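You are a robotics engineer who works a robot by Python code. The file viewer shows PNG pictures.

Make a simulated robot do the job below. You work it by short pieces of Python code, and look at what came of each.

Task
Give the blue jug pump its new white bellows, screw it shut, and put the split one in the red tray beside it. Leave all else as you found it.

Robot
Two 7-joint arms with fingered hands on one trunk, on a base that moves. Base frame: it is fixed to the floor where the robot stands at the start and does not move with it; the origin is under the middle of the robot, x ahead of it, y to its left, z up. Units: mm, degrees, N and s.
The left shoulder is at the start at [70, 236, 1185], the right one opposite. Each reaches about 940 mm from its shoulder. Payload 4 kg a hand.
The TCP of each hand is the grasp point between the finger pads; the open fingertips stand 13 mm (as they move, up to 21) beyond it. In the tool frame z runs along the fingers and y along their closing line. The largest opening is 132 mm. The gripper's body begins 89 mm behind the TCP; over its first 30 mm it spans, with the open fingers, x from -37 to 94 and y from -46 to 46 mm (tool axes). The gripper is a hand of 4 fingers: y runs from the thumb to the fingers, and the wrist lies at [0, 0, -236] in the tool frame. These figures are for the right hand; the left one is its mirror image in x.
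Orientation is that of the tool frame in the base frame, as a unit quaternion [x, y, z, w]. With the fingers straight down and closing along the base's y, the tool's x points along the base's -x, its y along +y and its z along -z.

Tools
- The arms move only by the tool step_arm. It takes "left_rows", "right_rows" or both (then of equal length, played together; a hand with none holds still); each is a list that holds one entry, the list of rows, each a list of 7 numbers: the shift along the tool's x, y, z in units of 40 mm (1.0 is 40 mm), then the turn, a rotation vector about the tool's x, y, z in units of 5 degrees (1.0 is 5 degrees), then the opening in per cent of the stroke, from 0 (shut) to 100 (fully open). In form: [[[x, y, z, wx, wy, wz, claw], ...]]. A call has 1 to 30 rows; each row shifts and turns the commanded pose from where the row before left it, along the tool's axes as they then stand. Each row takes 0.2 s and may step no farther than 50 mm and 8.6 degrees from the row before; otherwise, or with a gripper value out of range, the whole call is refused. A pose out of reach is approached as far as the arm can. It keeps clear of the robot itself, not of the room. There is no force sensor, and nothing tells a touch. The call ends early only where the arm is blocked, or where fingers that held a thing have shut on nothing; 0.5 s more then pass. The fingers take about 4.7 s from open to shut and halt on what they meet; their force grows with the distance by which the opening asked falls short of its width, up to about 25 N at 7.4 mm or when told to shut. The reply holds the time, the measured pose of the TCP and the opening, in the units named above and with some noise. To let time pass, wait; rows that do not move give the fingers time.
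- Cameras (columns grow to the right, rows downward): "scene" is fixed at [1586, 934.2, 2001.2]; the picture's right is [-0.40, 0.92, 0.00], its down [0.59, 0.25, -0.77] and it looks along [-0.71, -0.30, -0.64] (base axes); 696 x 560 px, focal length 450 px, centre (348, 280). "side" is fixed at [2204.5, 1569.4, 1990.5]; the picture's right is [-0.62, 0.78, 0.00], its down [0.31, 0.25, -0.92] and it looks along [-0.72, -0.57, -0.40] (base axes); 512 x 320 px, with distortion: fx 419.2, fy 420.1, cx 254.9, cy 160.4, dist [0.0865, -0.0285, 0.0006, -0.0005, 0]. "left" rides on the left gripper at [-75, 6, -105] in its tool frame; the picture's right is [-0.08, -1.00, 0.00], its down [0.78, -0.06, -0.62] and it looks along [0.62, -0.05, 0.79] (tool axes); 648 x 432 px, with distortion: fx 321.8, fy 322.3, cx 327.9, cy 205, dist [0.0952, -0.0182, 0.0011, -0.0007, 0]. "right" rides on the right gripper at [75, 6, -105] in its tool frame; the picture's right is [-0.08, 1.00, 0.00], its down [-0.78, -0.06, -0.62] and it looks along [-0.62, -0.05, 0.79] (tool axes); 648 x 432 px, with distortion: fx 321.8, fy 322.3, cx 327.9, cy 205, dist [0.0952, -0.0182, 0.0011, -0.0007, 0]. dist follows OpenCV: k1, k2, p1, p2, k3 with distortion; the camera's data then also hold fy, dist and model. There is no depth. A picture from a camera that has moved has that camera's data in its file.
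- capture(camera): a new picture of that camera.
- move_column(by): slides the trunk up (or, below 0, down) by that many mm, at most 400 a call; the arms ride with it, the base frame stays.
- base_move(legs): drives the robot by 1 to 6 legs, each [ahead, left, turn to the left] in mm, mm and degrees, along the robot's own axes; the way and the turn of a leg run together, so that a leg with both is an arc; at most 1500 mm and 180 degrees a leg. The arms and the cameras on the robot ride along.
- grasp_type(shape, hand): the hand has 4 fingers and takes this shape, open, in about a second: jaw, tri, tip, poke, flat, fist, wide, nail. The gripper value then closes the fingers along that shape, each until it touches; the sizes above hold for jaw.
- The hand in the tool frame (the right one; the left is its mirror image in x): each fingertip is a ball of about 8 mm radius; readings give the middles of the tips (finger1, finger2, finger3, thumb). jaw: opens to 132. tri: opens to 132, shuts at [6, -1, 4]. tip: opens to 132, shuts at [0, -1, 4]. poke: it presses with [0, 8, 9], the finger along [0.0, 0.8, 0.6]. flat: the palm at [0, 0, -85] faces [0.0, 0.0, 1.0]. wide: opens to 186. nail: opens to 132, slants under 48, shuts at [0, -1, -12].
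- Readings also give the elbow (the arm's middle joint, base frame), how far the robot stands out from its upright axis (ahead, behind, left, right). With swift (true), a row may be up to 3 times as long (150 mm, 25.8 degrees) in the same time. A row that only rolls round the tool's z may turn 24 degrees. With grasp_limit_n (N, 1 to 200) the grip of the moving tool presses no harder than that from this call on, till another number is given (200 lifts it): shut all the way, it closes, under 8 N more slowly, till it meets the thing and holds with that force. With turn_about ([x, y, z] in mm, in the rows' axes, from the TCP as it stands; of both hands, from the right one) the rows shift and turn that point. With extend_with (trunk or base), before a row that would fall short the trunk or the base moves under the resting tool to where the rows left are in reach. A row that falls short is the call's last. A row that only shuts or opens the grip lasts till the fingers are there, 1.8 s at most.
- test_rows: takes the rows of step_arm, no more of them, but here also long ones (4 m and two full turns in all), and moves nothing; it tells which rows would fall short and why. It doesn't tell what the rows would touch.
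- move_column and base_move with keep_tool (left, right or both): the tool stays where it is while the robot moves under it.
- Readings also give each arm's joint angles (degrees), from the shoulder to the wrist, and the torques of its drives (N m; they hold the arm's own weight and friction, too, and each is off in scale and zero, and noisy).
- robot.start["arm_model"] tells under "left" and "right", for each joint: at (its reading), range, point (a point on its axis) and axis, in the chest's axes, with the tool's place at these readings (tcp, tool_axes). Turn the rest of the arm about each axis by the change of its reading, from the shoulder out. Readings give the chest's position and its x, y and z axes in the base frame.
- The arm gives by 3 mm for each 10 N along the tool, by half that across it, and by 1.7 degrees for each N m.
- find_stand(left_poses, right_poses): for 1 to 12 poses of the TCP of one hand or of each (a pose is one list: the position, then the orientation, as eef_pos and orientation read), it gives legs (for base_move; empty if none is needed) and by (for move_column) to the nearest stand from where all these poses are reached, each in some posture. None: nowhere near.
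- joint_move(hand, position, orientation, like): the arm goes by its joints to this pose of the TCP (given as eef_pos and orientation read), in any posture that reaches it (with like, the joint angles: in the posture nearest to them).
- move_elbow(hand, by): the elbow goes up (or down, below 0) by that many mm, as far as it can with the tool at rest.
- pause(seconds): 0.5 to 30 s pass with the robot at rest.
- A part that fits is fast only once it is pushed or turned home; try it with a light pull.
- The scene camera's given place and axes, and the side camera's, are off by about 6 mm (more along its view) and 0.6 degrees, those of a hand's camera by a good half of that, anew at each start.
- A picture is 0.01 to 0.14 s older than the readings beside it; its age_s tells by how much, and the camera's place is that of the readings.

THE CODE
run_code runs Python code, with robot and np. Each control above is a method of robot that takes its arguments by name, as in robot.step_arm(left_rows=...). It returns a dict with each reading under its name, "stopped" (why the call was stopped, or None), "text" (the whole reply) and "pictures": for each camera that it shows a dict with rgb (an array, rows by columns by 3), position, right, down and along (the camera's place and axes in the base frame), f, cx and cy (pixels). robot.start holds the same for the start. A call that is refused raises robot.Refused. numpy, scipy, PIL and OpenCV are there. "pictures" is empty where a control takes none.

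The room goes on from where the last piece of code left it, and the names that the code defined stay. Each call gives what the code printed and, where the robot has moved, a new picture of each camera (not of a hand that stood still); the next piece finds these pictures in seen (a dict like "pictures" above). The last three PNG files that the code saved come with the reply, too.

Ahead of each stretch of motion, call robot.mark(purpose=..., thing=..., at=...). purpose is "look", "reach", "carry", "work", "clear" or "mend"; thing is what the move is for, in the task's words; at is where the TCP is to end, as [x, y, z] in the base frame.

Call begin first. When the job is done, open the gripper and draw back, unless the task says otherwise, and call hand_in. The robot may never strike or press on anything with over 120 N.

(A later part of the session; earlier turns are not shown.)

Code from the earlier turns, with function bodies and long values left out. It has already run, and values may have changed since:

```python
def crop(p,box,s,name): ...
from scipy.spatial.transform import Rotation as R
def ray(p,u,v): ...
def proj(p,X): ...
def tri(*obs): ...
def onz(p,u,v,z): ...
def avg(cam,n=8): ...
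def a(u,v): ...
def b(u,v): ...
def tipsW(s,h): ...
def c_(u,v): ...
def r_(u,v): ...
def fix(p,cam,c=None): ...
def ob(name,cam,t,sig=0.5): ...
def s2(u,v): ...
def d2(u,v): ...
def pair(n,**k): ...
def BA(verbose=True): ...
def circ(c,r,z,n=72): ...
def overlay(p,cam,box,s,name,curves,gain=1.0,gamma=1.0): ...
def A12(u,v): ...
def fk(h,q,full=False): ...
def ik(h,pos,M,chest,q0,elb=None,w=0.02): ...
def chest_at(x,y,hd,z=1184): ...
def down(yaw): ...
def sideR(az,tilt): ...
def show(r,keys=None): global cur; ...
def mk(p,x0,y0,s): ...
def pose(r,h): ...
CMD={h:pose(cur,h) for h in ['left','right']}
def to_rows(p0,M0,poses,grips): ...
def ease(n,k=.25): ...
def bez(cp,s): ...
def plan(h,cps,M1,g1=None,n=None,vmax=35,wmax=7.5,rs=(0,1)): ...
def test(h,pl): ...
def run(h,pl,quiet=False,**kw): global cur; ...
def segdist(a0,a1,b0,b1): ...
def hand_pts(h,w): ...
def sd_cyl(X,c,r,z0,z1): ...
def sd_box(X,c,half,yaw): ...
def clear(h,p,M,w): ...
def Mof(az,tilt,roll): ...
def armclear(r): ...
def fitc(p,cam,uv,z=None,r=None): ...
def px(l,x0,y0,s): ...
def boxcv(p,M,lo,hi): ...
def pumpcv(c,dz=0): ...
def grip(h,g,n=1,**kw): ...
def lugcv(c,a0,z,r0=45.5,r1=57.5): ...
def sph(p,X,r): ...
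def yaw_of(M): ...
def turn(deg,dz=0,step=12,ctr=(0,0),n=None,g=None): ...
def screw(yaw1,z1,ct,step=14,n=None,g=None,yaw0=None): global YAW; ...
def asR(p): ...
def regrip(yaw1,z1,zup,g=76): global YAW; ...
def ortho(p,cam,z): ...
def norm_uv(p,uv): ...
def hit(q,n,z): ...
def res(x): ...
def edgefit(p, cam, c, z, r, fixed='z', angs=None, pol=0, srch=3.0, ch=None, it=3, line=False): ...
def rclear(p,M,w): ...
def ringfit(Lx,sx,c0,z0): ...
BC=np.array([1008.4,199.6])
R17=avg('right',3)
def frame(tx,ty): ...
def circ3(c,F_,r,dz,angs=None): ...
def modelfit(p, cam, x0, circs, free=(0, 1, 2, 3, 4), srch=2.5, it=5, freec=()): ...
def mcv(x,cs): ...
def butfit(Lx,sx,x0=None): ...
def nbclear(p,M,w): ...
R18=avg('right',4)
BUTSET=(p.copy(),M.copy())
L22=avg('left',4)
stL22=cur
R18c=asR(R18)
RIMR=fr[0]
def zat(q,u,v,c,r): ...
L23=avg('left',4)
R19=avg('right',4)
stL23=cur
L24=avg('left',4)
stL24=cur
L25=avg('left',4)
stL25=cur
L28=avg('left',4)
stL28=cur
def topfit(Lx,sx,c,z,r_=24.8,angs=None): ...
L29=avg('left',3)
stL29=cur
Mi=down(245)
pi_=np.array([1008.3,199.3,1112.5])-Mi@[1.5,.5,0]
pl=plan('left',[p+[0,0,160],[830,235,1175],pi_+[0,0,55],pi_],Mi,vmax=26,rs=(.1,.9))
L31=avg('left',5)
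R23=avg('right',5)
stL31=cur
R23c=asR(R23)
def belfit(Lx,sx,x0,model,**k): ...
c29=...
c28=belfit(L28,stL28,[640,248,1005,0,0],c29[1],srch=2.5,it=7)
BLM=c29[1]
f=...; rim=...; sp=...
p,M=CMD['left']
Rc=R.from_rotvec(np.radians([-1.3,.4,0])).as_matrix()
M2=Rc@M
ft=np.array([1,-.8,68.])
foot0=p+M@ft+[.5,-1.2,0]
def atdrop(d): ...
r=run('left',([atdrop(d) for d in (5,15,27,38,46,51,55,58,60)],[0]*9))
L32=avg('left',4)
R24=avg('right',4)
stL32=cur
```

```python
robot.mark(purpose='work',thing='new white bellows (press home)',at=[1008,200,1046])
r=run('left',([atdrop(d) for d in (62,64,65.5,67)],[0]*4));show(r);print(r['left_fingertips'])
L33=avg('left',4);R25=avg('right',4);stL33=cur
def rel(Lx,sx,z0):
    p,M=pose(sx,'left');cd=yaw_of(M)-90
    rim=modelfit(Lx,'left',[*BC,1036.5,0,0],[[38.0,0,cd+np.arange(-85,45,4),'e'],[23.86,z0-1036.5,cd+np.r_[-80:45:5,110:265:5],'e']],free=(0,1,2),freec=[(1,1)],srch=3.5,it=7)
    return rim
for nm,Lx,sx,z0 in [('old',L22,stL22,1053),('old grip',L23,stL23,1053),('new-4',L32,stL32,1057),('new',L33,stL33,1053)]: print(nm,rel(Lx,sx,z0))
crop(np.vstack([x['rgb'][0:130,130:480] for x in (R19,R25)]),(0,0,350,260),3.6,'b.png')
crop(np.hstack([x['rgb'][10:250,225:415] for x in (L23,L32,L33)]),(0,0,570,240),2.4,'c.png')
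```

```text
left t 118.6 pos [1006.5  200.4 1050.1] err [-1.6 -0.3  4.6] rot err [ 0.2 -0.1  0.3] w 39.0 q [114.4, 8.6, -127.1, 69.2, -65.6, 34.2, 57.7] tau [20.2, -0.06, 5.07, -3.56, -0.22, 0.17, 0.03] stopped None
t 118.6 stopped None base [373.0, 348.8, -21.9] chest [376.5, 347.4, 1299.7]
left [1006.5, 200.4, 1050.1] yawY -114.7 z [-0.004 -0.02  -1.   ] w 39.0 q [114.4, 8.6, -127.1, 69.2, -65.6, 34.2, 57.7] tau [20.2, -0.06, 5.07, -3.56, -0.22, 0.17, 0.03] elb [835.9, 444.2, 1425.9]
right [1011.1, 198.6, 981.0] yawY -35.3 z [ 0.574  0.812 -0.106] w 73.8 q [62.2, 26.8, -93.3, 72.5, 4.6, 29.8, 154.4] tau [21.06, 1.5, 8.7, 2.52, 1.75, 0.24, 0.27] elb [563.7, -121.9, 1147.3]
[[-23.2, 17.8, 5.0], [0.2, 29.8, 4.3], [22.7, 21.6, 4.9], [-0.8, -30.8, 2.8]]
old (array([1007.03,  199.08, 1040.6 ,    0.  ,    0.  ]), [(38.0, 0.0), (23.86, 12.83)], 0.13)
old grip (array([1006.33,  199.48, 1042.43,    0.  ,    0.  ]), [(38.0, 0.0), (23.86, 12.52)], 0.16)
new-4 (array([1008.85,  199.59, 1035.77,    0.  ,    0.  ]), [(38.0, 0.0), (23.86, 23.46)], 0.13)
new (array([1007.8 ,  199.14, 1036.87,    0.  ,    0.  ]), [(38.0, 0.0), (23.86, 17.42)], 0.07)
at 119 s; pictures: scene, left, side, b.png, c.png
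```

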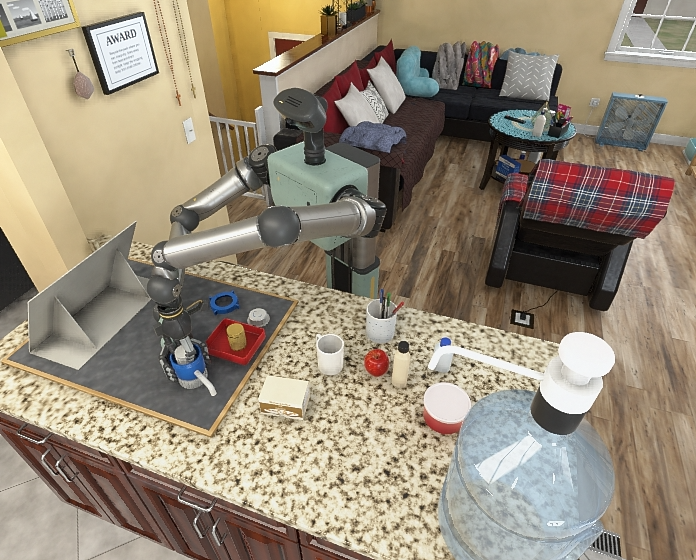

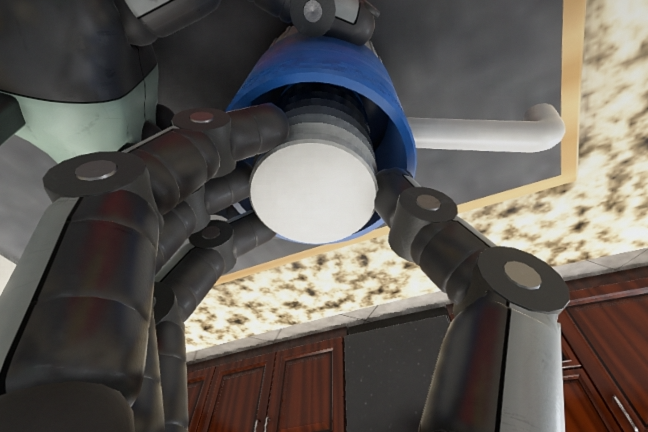

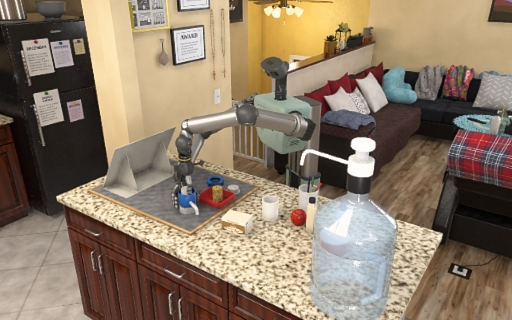

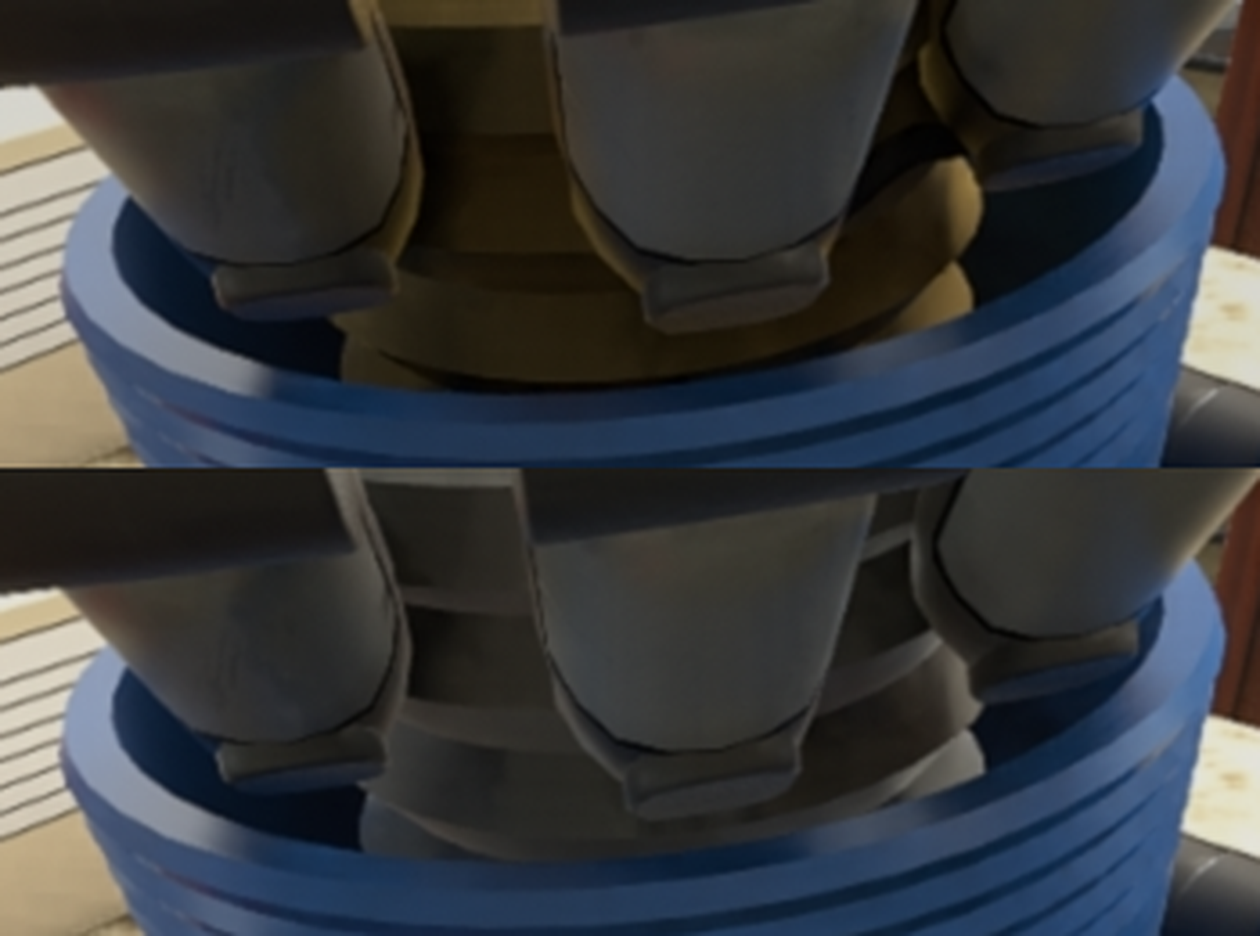

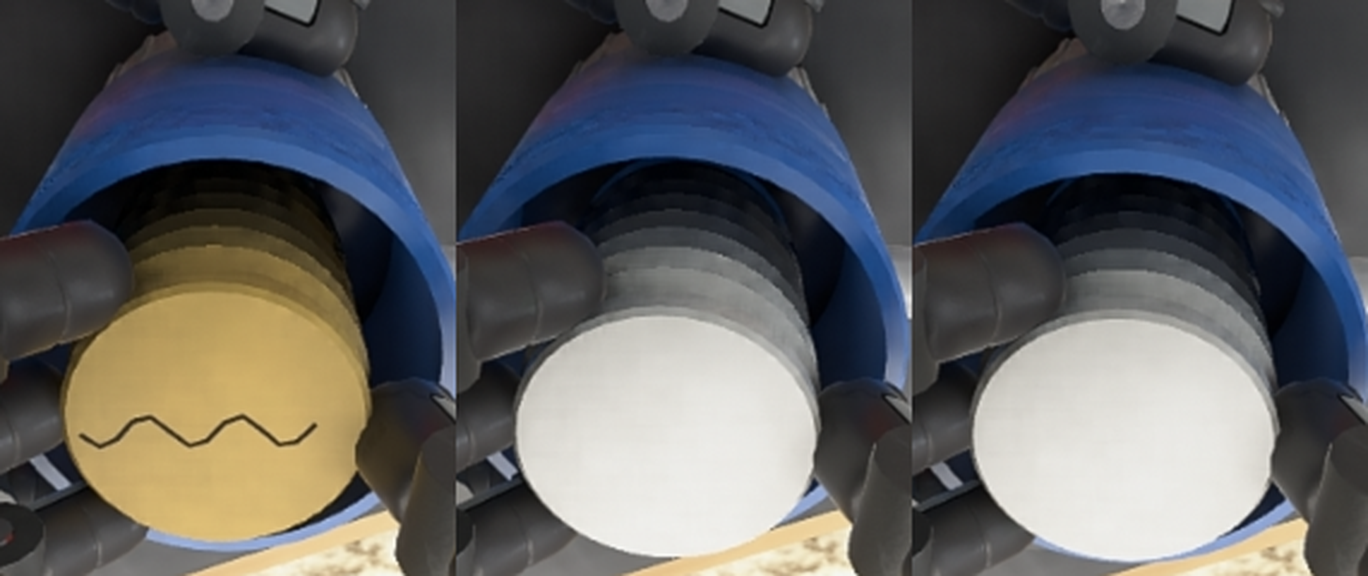

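```python
r=run('left',([atdrop(d) for d in (69,71,72)],[0]*3));print(r['left_fingertips'],r['right_joint torques'])
L34=avg('left',3);R26=avg('right',4);stL34=cur
robot.mark(purpose='work',thing='new white bellows (light pull to check the fit)',at=[1008,200,1051])
r=run('left',([atdrop(d) for d in (68,65,63.5,62.5)],[0]*4));print(r['left_fingertips'],r['right_joint torques'])
L35=avg('left',3);R27=avg('right',4);stL35=cur
def gam(a_,g=.65): return ((a_/255.)**g*255).astype(np.uint8)
crop(gam(np.vstack([x['rgb'][0:125,130:480] for x in (R19,R25,R26,R27)])),(0,0,350,500),2.8,'b.png')
crop(np.hstack([x['rgb'][10:250,225:415] for x in (L33,L34,L35)]),(0,0,570,240),2.4,'c.png')
```

```text
left t 119.3 pos [1006.6  200.  1049.6] err [-1.5 -0.7  9.1] rot err [ 0.1 -0.4  0.3] w 38.9 q [114.2, 8.4, -127.1, 68.8, -65.6, 34.1, 57.6] tau [15.9, -0.67, 4.56, -2.17, 0.57, -0.27, 0.09] stopped None
[[-23.2, 17.8, 5.0], [0.2, 29.8, 4.3], [22.7, 21.6, 4.9], [-0.8, -30.8, 2.8]] [20.87, -0.11, 9.12, 3.55, 1.83, 0.88, 0.27]
left t 120.5 pos [1007.4  198.6 1050.9] err [-0.7 -2.1  0.9] rot err [ 0.2 -0.1  0.4] w 39.1 q [114.5, 8.5, -126.9, 69.0, -66.0, 34.4, 57.5] tau [23.34, 0.85, 6.45, -4.21, 0.02, 0.09, 0.07] stopped None
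[[-23.2, 17.8, 5.0], [0.5, 30.5, 4.8], [22.7, 21.6, 4.9], [-0.5, -32.2, 2.7]] [20.95, 0.94, 8.96, 2.37, 1.82, 0.24, 0.25]
at 121 s; pictures: scene, side, b.png, c.png
```

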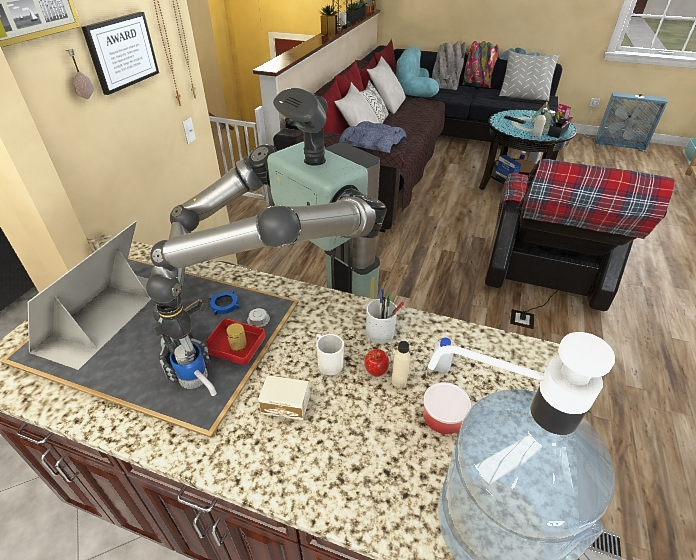

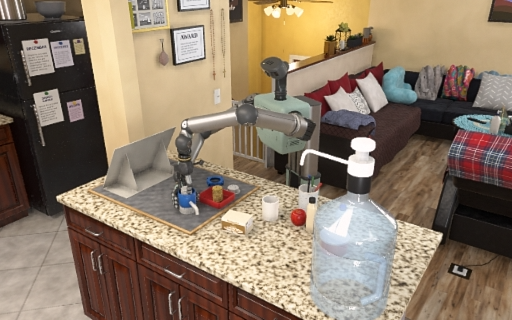

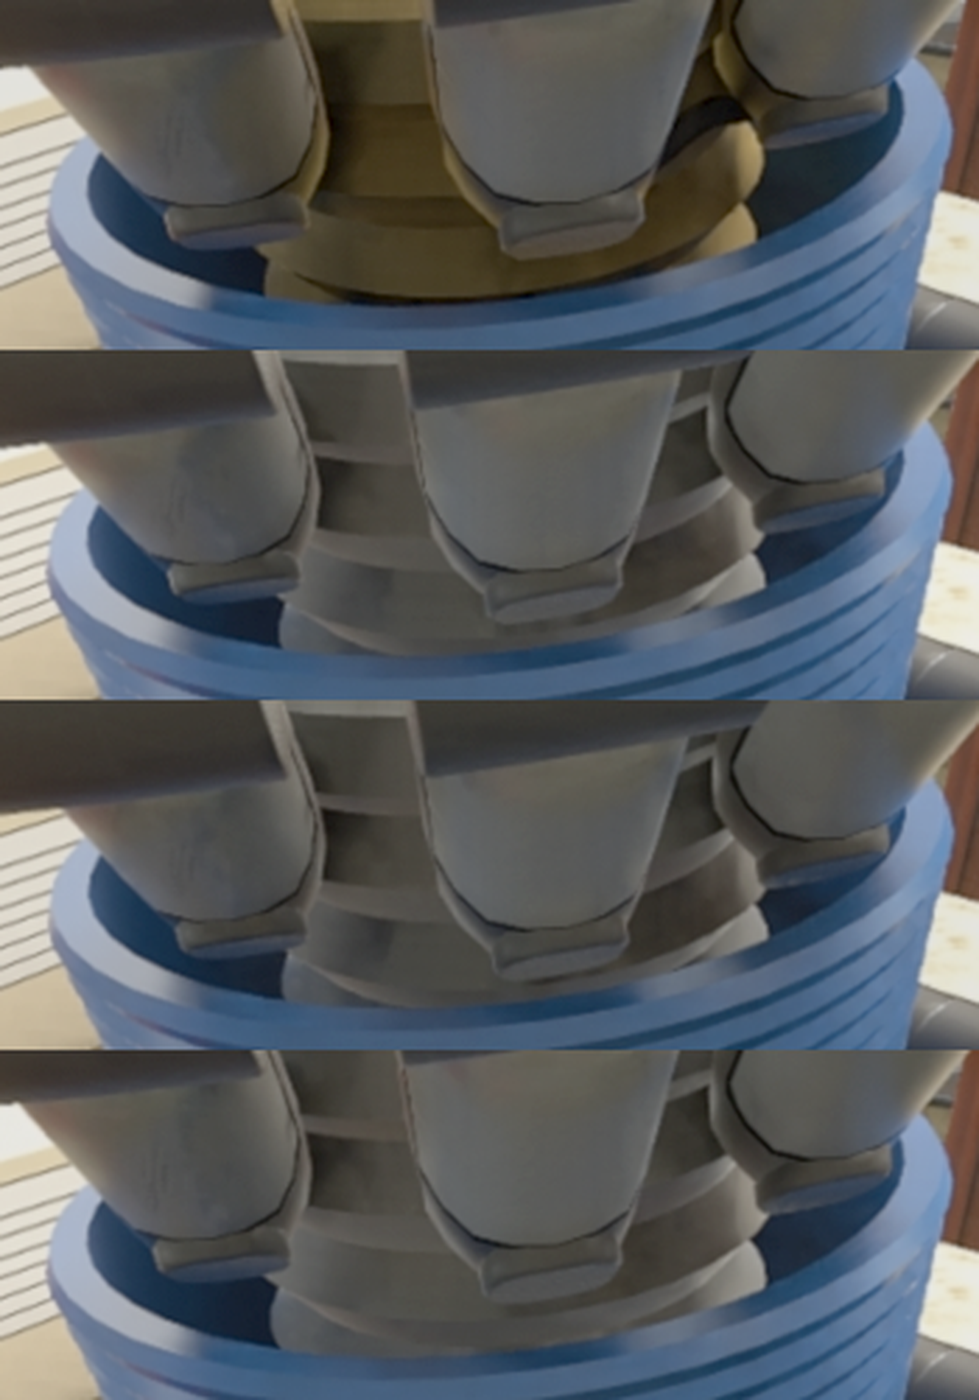

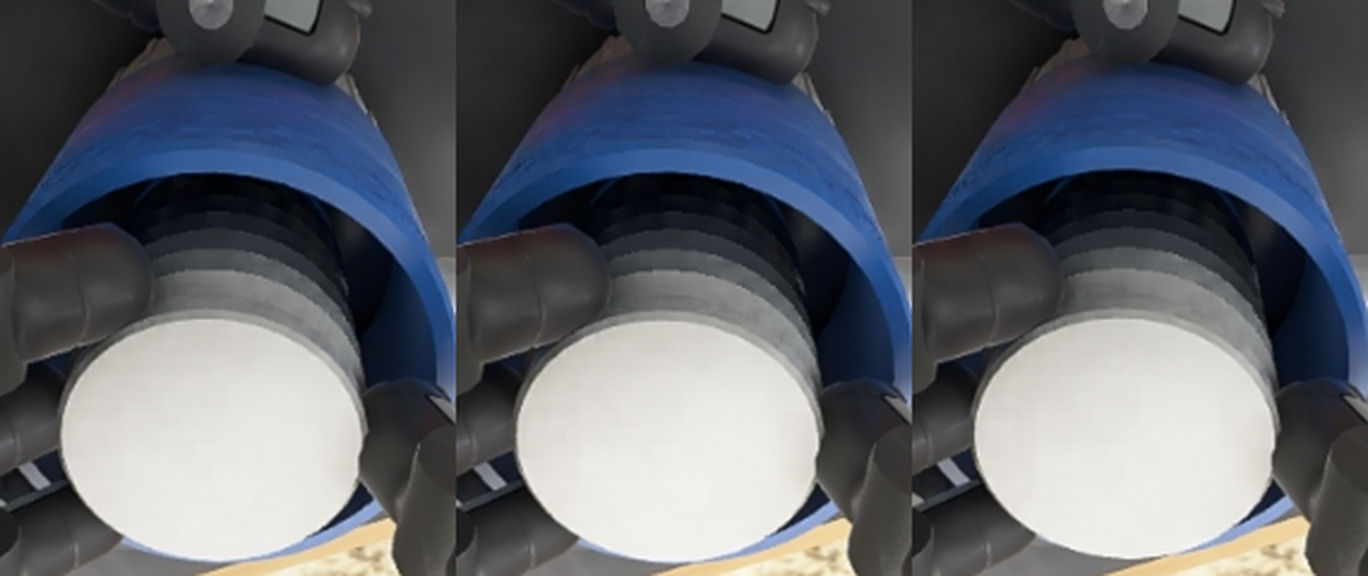

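```python
def rel2(Lx,sx,z0):
    p,M=pose(sx,'left');cd=yaw_of(M)-90
    rim=modelfit(Lx,'left',[1008,199.3,1036.5,0,0],[[38.0,0,cd+np.r_[-85:45:4,170:215:3],'e']],free=(0,1,2),srch=2.2,it=7)
    top=modelfit(Lx,'left',[*rim[0][:2],z0,0,0],[[24.75,-.9,cd+np.r_[100:268:4],'e']],free=(0,1),srch=2.5,it=7)
    return rim[0][:3],(M.T@(top[0][:3]-rim[0][:3])).round(2),rim[2],top[2]
for nm,Lx,sx,z0 in [('old',L22,stL22,1053),('old grip',L23,stL23,1053),('old+10',L24,stL24,1063),('new-4',L32,stL32,1058),('new',L33,stL33,1053.5),('new12N',L34,stL34,1053.5),('newpull',L35,stL35,1055)]: print(nm,rel2(Lx,sx,z0))
crop(gam(np.vstack([x['rgb'][0:125,180:430] for x in (R17,R18,R19,R26)]),.55),(0,0,250,500),3.4,'b.png')
crop(gam(np.hstack([x['rgb'][55:150,255:385] for x in (L23,L34)]),.4),(0,0,260,95),5.5,'c.png')
crop(gam(np.hstack([x['rgb'][55:150,255:385] for x in (L24,L32)]),.4),(0,0,260,95),5.5,'a.png')
```

```text
old (array([1008.48,  199.32, 1035.85]), array([ -1.3 ,   0.99, -17.15]), 0.05, 0.07)
old grip (array([1007.85,  199.68, 1038.15]), array([  0.36,   0.81, -14.86]), 0.06, 0.12)
old+10 (array([1007.94,  199.32, 1035.63]), array([ -2.07,   0.73, -27.37]), 0.11, 0.16)
new-4 (array([1008.44,  199.65, 1036.94]), array([  1.52,   0.22, -21.05]), 0.11, 0.08)
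new (array([1006.37,  199.22, 1041.4 ]), array([  2.03,  -0.29, -12.1 ]), 0.23, 0.07)
new12N (array([1006.36,  199.63, 1039.48]), array([  0.31,  -0.15, -14.02]), 0.21, 0.14)
newpull (array([1006.86,  198.81, 1040.86]), array([  0.29,   0.04, -14.14]), 0.2, 0.1)
at 121 s; pictures: b.png, c.png, a.png
```

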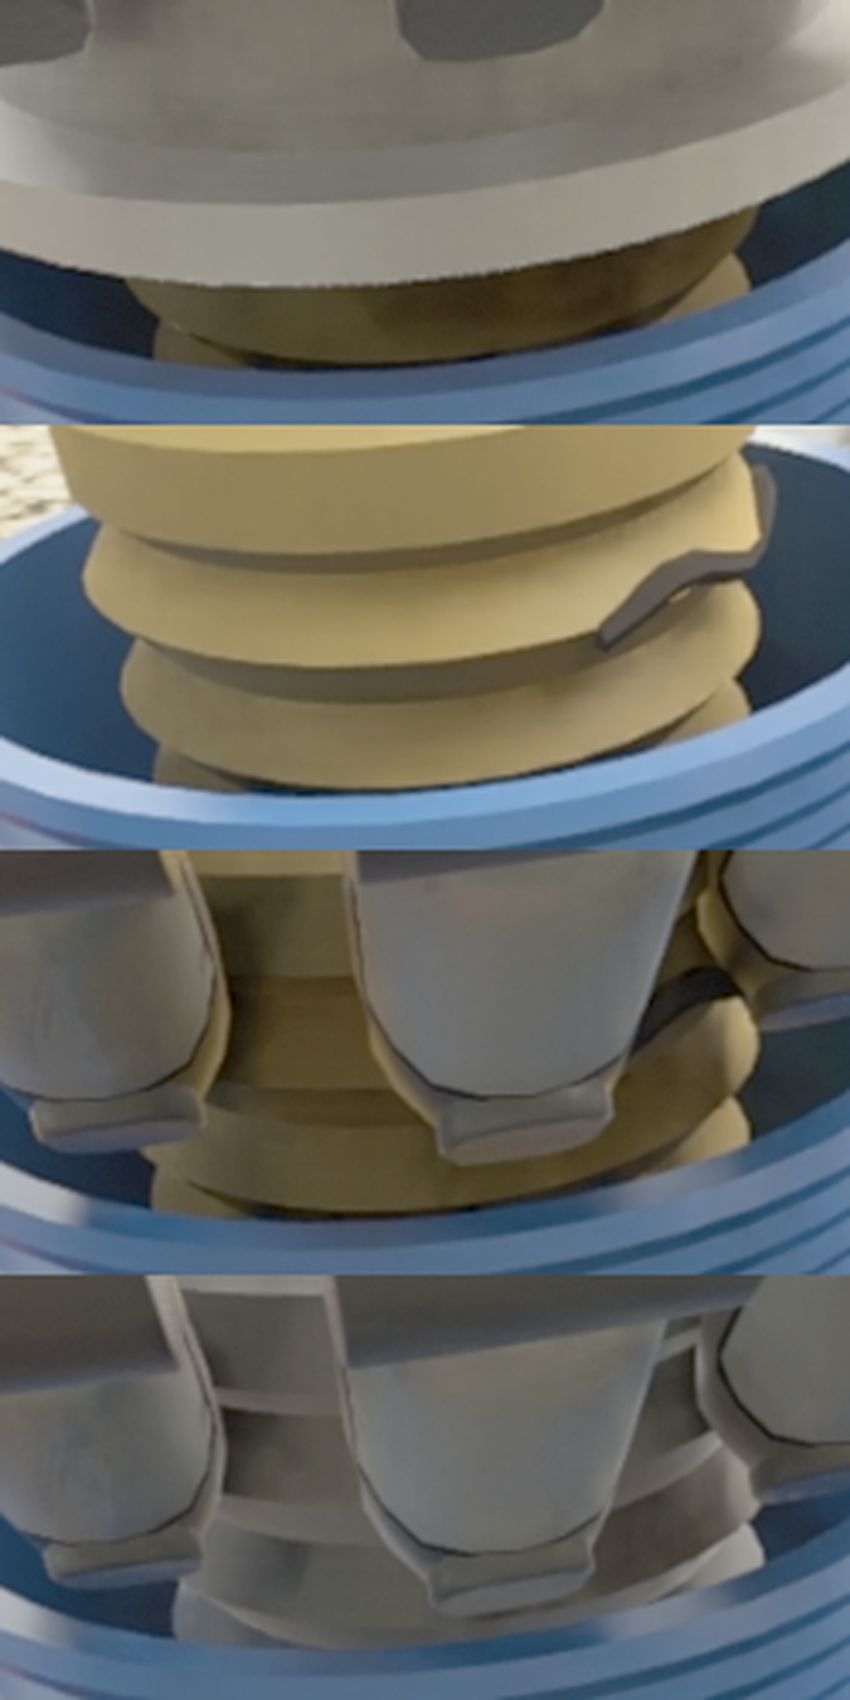

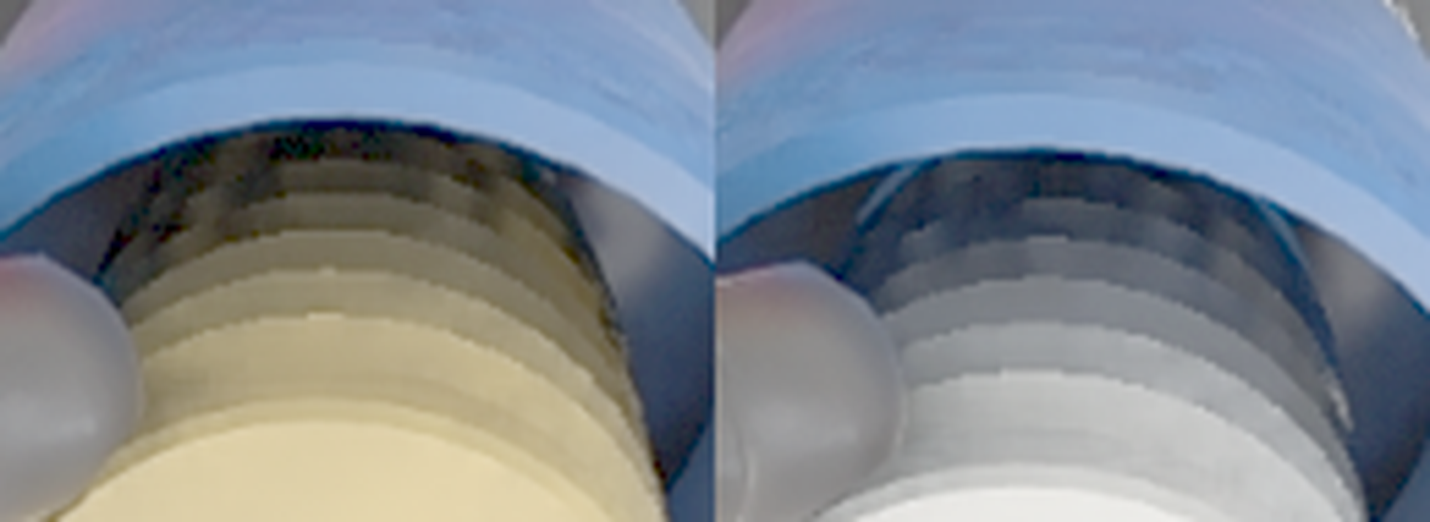

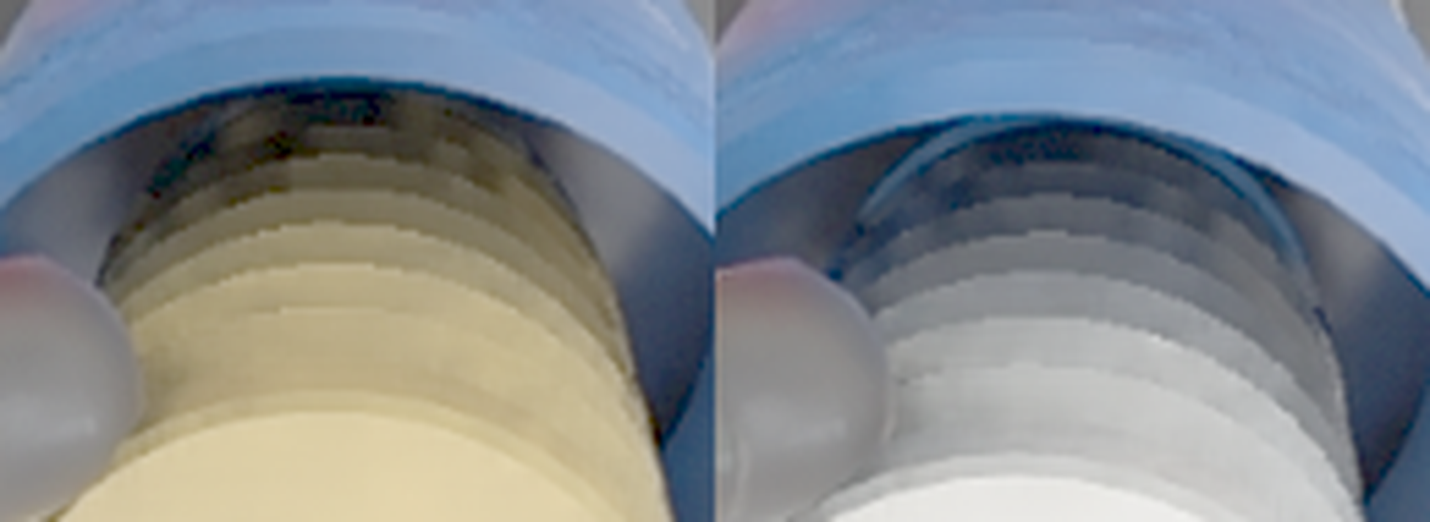

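```python
q=fix(R18c,'right');uv=proj(q,circ(RIMR,25.9,1023.5));print('concentric silhouettes',((uv[:,0].min()+.5-180)*3.4).round(),((uv[:,0].max()+.5-180)*3.4).round())
robot.mark(purpose='work',thing='new white bellows (press home)',at=[1008,200,1047])
r=run('left',([atdrop(d) for d in (57,51,48,51,56,60,63,66,70,74,77,79,79)],[0]*13));print(r['left_fingertips'],r['right_joint torques'])
L36=avg('left',3);R28=avg('right',4);stL36=cur
crop(gam(np.vstack([x['rgb'][0:125,180:430] for x in (R18,R26,R28)]),.55),(0,0,250,375),3.4,'b.png')
crop(np.hstack([x['rgb'][10:250,225:415] for x in (L34,L35,L36)]),(0,0,570,240),2.4,'c.png')
```

```text
concentric silhouettes 153.0 746.0
left t 123.3 pos [1007.5  200.8 1047. ] err [-0.6  0.1 13.5] rot err [-0.  -0.6  0.3] w 39.6 q [113.6, 8.5, -126.6, 68.3, -66.0, 33.6, 57.2] tau [10.13, -0.94, 3.05, -0.96, 1.21, -0.28, 0.0] stopped None
[[-23.3, 17.5, 4.6], [-0.9, 30.1, 3.8], [23.1, 21.3, 3.9], [0.4, -30.6, 3.1]] [21.21, -0.74, 8.72, 3.78, 1.75, 1.11, 0.24]
at 123 s; pictures: scene, left, side, b.png, c.png
```

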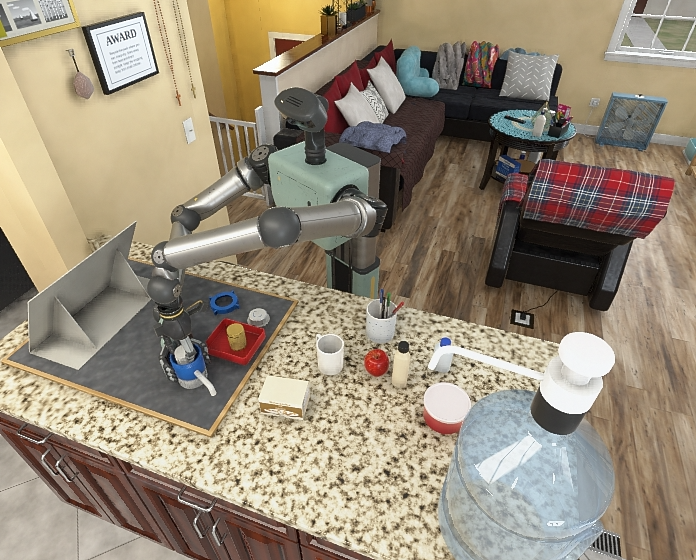

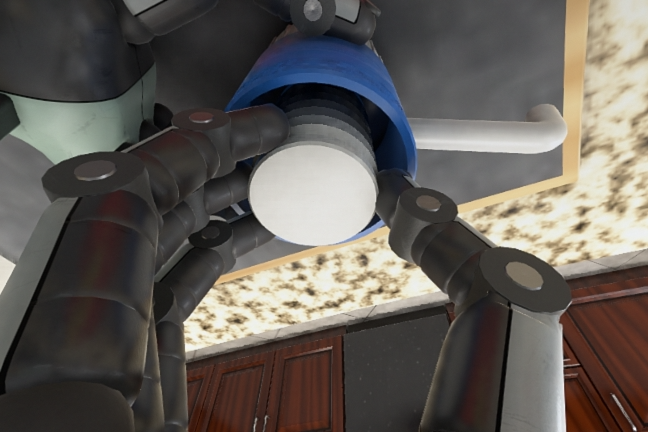

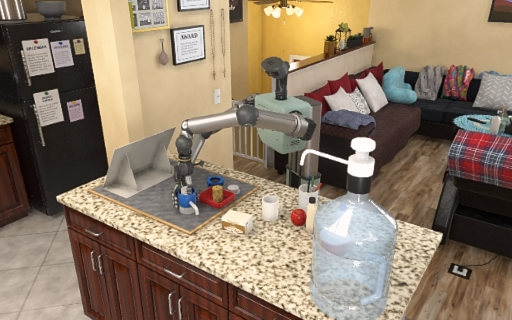

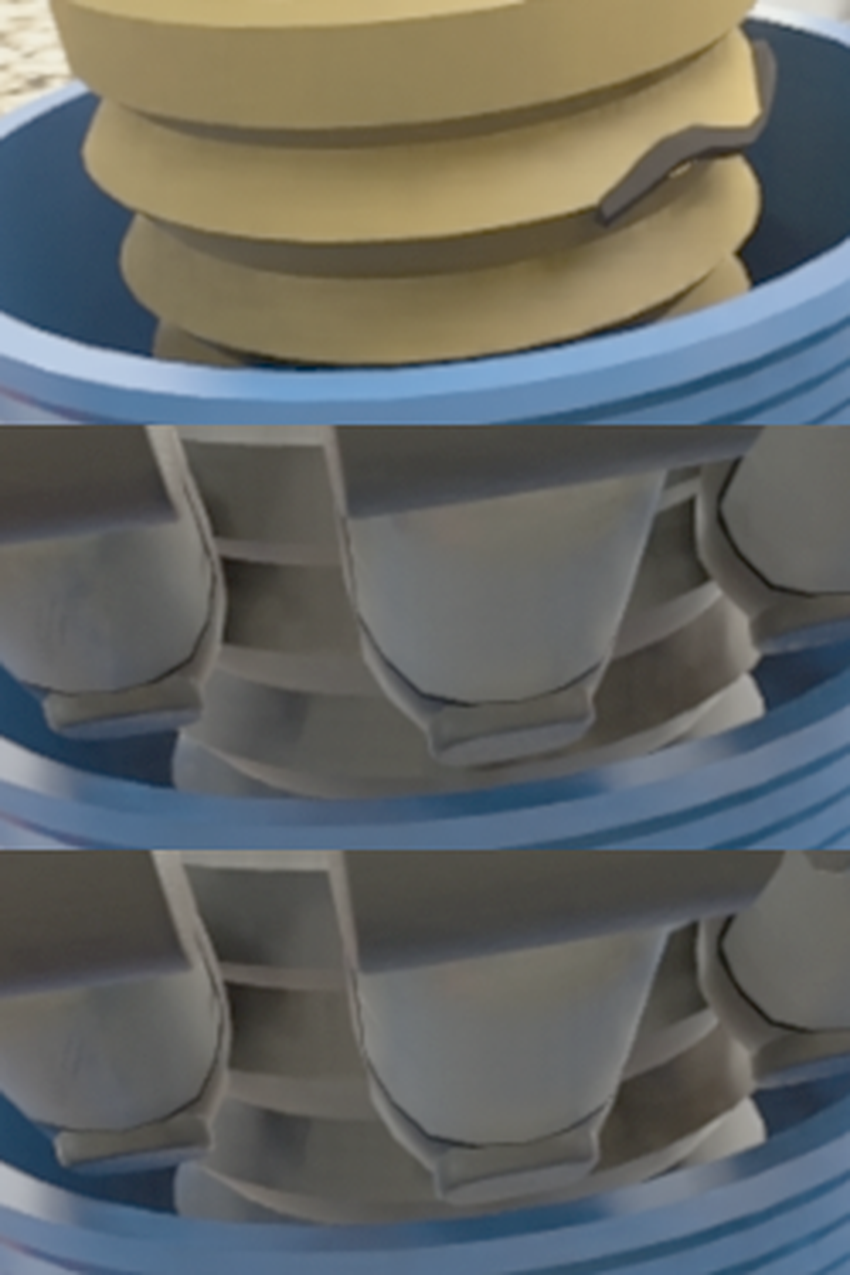

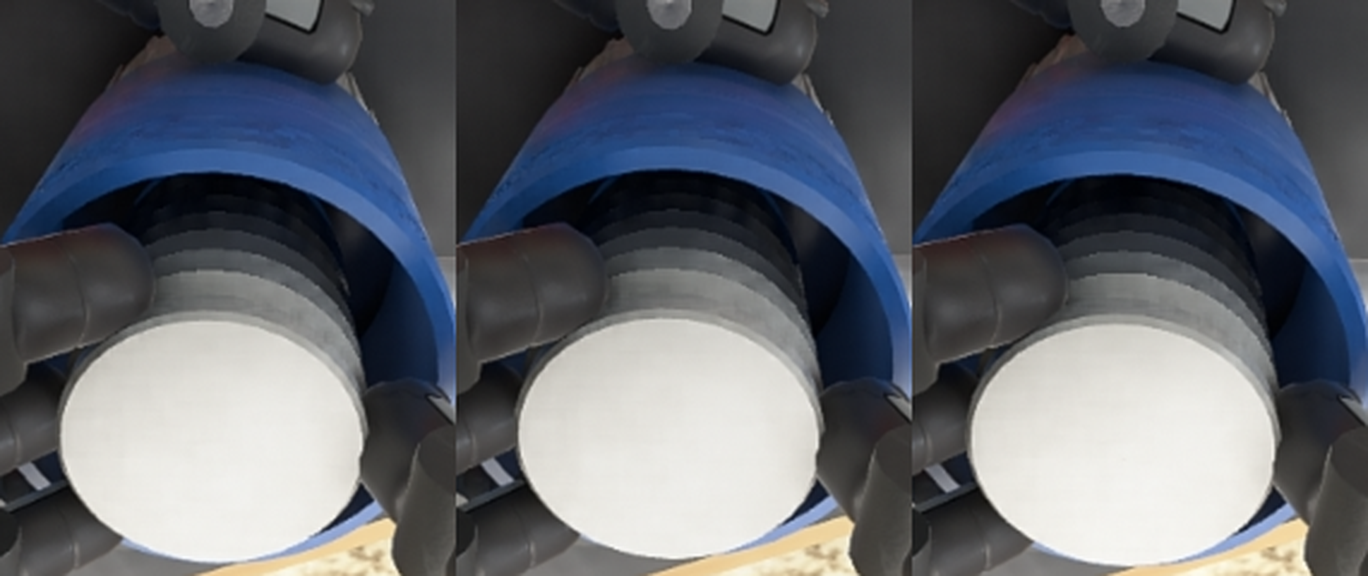

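```python
sh=1.5*np.array([np.cos(np.radians(145)),np.sin(np.radians(145)),0])
def atd(d,k=1.): 
    p,M=atdrop(d);return (p+k*sh,M)
robot.mark(purpose='work',thing='new white bellows (light pull, centre, press home)',at=[1007,201,1048])
r=run('left',([atd(73,0),atd(67,0),atd(64,.5),atd(62.7)],[0]*4));print(r['left_fingertips'],r['right_joint torques'])
L37=avg('left',3);R29=avg('right',4);stL37=cur
crop(gam(np.vstack([x['rgb'][0:125,180:430] for x in (R18,R28,R29)]),.55),(0,0,250,375),3.4,'b.png')
```

```text
left t 124.6 pos [1006.3  199.9 1052.2] err [-0.6 -1.7  2.4] rot err [ 0.3 -0.2  0.3] w 39.9 q [114.3, 8.8, -126.1, 69.0, -66.8, 33.9, 57.1] tau [23.8, 1.23, 6.6, -4.21, -0.04, -0.1, 0.09] stopped None
[[-23.2, 18.1, 5.0], [-0.6, 31.1, 5.5], [23.3, 22.6, 4.9], [0.4, -30.6, 3.1]] [20.99, 1.5, 9.11, 2.66, 1.85, 0.28, 0.27]
at 125 s; pictures: scene, left, side, b.png
```

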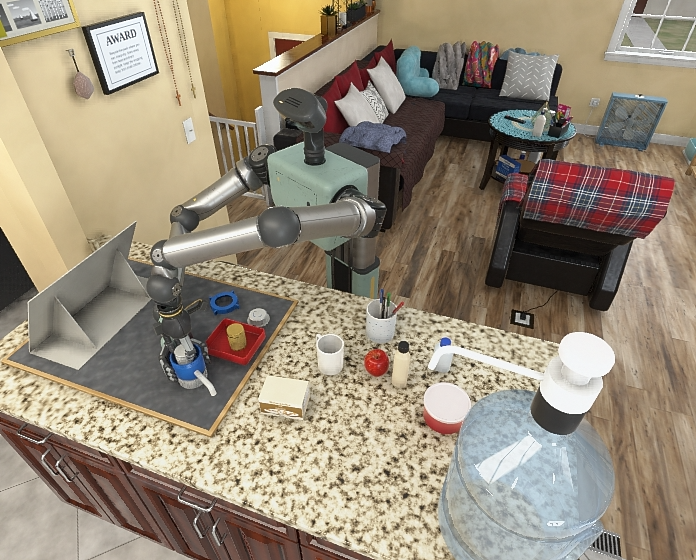

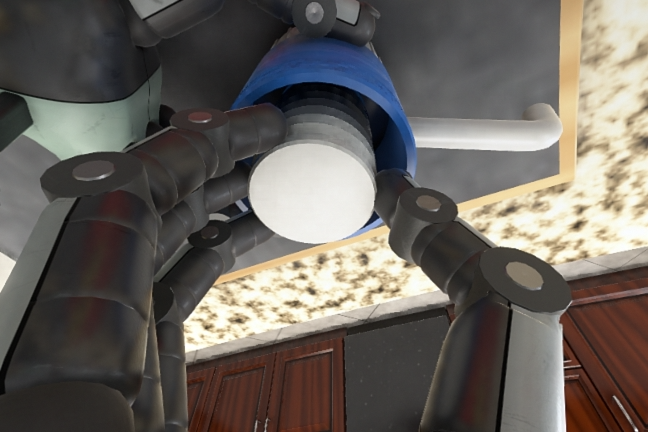

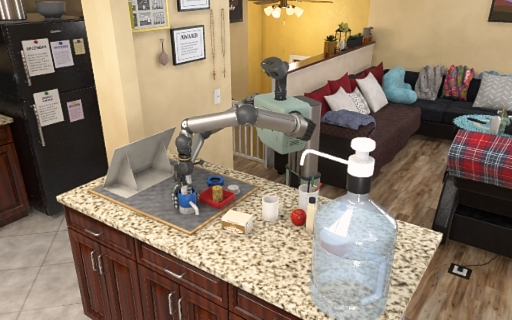

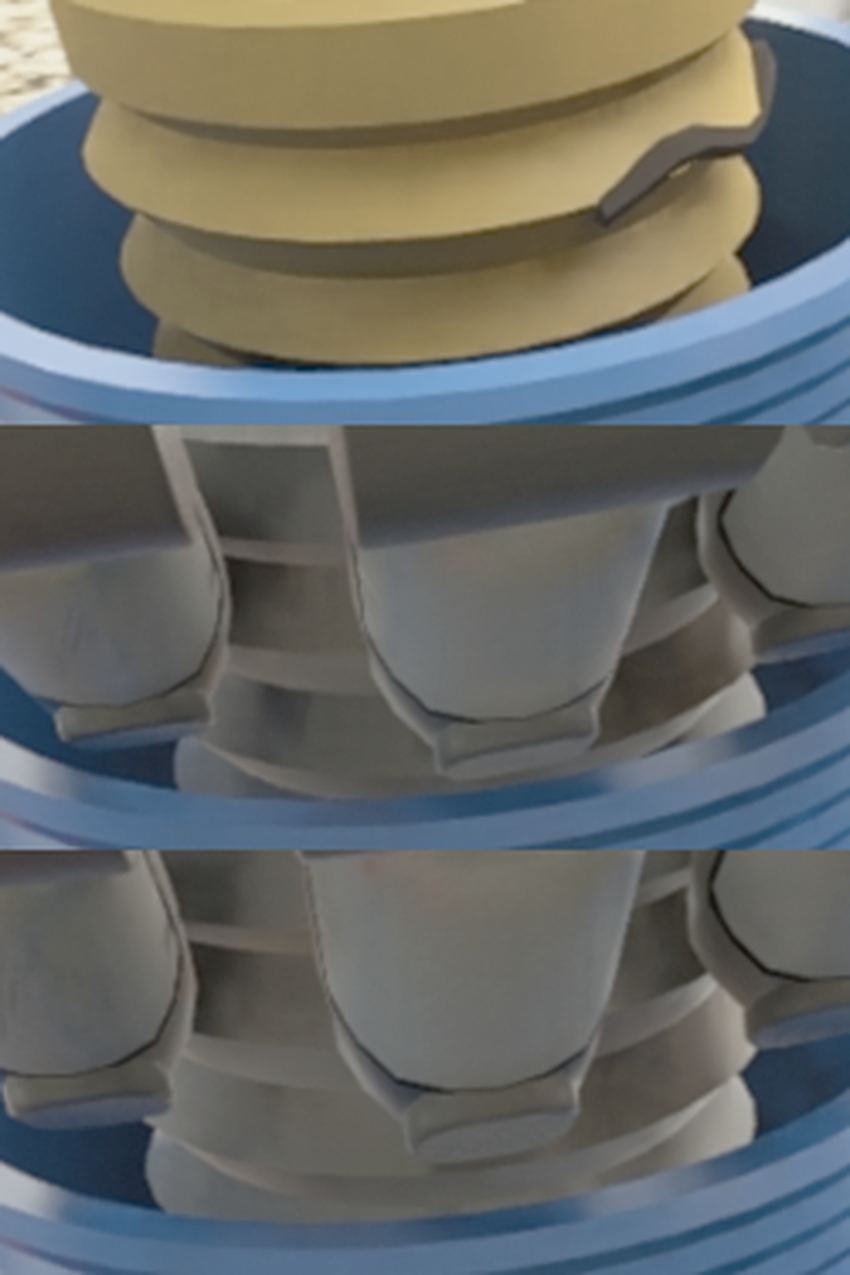

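```python
r=run('left',([atd(d,1.1) for d in (65,68,73,78,79)],[0]*5))
R30=avg('right',4)
r=run('left',([atd(d,1.1) for d in (72,66,64)],[0]*3))
R31=avg('right',4);L38=avg('left',3);stL38=cur
crop(gam(np.vstack([x['rgb'][0:125,180:430] for x in (R18,R30,R31)]),.55),(0,0,250,375),3.4,'b.png')
```

```text
left t 125.8 pos [1005.5  202.3 1047.6] err [-1.3  0.6 14.1] rot err [-0.3 -0.5  0.3] w 40.3 q [113.5, 9.1, -125.8, 69.1, -66.3, 32.9, 57.3] tau [10.9, -1.3, 2.21, -0.98, 0.74, -0.28, 0.06] stopped None
left t 126.8 pos [1005.9  201.7 1051.4] err [-0.9  0.   2.9] rot err [ 0.1 -0.   0.2] w 39.9 q [114.9, 8.8, -127.3, 70.0, -65.4, 34.4, 58.1] tau [23.5, 1.21, 6.67, -4.11, -0.19, -0.07, 0.11] stopped None
at 127 s; pictures: scene, side, b.png
```

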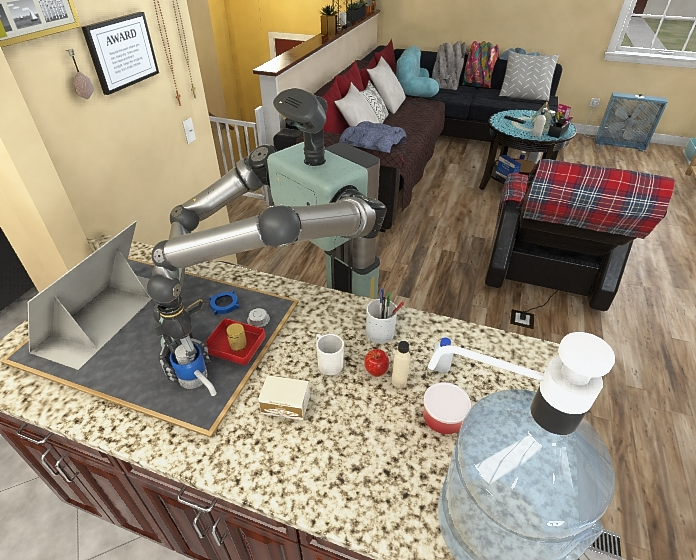

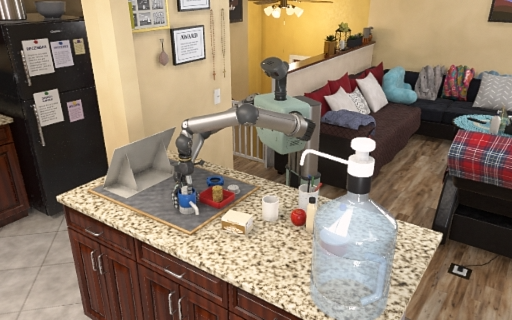

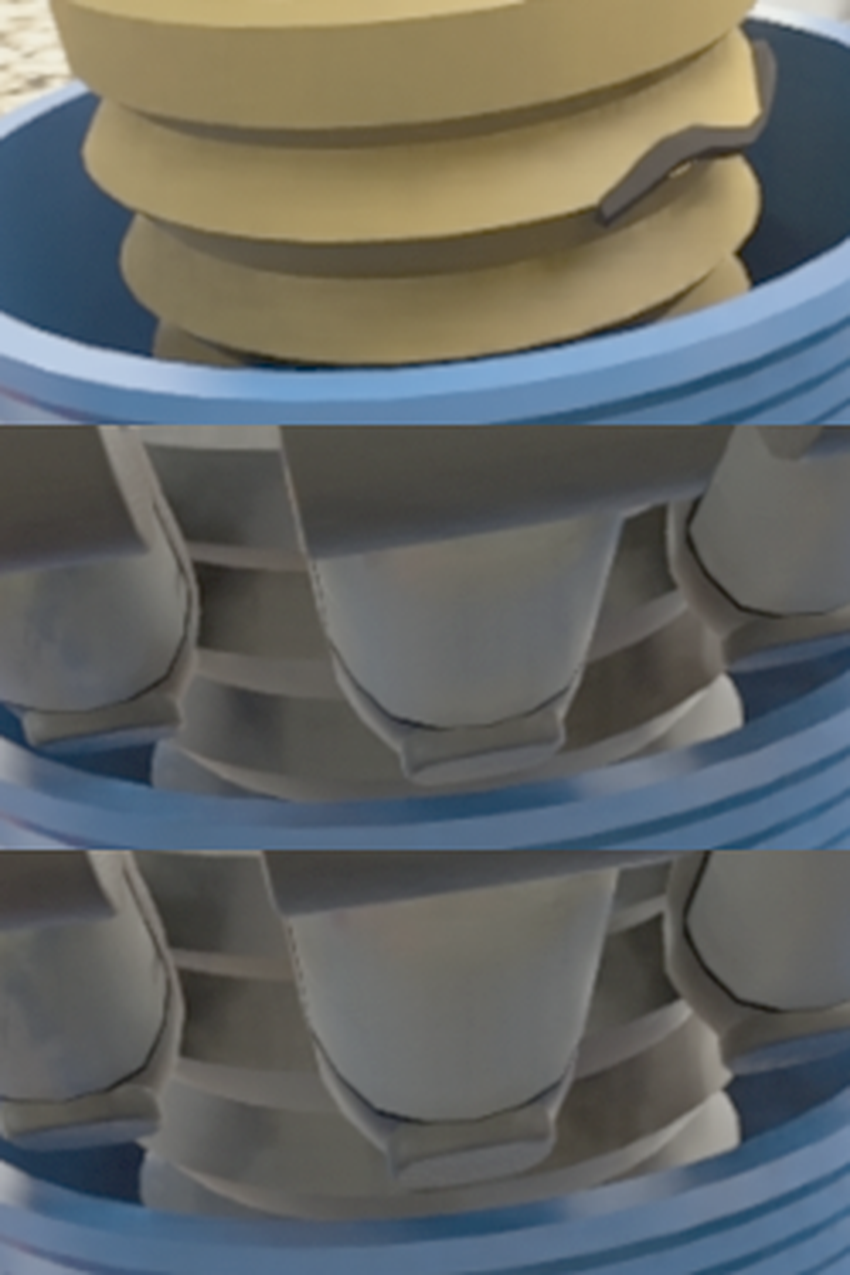

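```python
robot.mark(purpose='clear',thing='new white bellows',at=[1007,201,1090])
r=run('left',([atd(65.5,.8),atd(65.5,.8),atd(65,.8),atd(64,.8),atd(63,.8)],[0,47,47,47,47]));print(r['left_fingertips'])
R32=avg('right',3);L39=avg('left',3);stL39=cur
robot.mark(purpose='reach',thing='white button of the pump',at=[728,248,955])
p,M=CMD['left'];pB,MB=BUTSET;pa=pB+[0,0,26]
pl=plan('left',[p+[0,0,75],[860,235,1130],pa+[0,0,110],pa],MB,vmax=30,rs=(.15,.9))
def oldclear(p,M,w):
    H=hand_pts('left',w);X=H[:,:3]@M.T+p;return round((sd_cyl(X,np.array([852,251.]),27,930,1010)-H[:,3]).min())
print([(rclear(pp,MM,70),oldclear(pp,MM,80)) for pp,MM in pl[0]])
r=run('left',(pl[0],[47]*3+[57]*(len(pl[0])-3)))
L40=avg('left',4);stL40=cur;R33=avg('right',5);S8=avg('scene',4)
f40=butfit(L40,stL40,[727.3,248.5,960,0,0]);p,M=pose(cur,'left');print(f40,M.T@(f40[0][:3]-p))
crop(gam(np.vstack([x['rgb'][0:125,140:480] for x in (R18,R33)]),.8),(0,0,340,250),3.6,'b.png')
crop(S8,(150,270,290,410),6,'a.png')
```

```text
left t 129.2 pos [1006.3  202.2 1051.5] err [-0.8  0.8  2. ] rot err [ 0.1 -0.   0.2] w 63.3 q [114.9, 8.6, -127.3, 69.5, -65.4, 34.7, 57.8] tau [23.11, 1.34, 6.56, -4.33, 0.07, 0.04, 0.07] stopped None
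[[-23.5, 39.3, 5.0], [0.9, 37.8, 5.0], [22.8, 40.2, 5.4], [-0.1, -41.7, 2.7]]
[(17, 112), (19, 113), (21, 111), (22, 104), (34, 97), (51, 92), (72, 82), (89, 75), (102, 67), (117, 61), (132, 60), (148, 65), (160, 73), (166, 80), (168, 82), (166, 77)]
left t 132.8 pos [727.7 248.3 980.4] err [-0.3  0.3  0.4] rot err [-0.1 -0.1 -0.1] w 72.6 q [110.8, 14.9, -111.9, 126.5, -65.3, 6.5, 116.1] tau [16.77, 0.82, 7.52, -0.76, 0.12, -0.08, 0.07] stopped None
(array([ 7.2775e+02,  2.4678e+02,  9.5956e+02, -3.5000e-01,  6.2000e-01]), [(15.2, 0.0), (27.15, 0.0), (30.24, -2.73), (37.46, -24.58)], 0.09) [ 0.39643354  1.41892411 20.8434161 ]
at 133 s; pictures: scene, left, side, b.png, a.png
```

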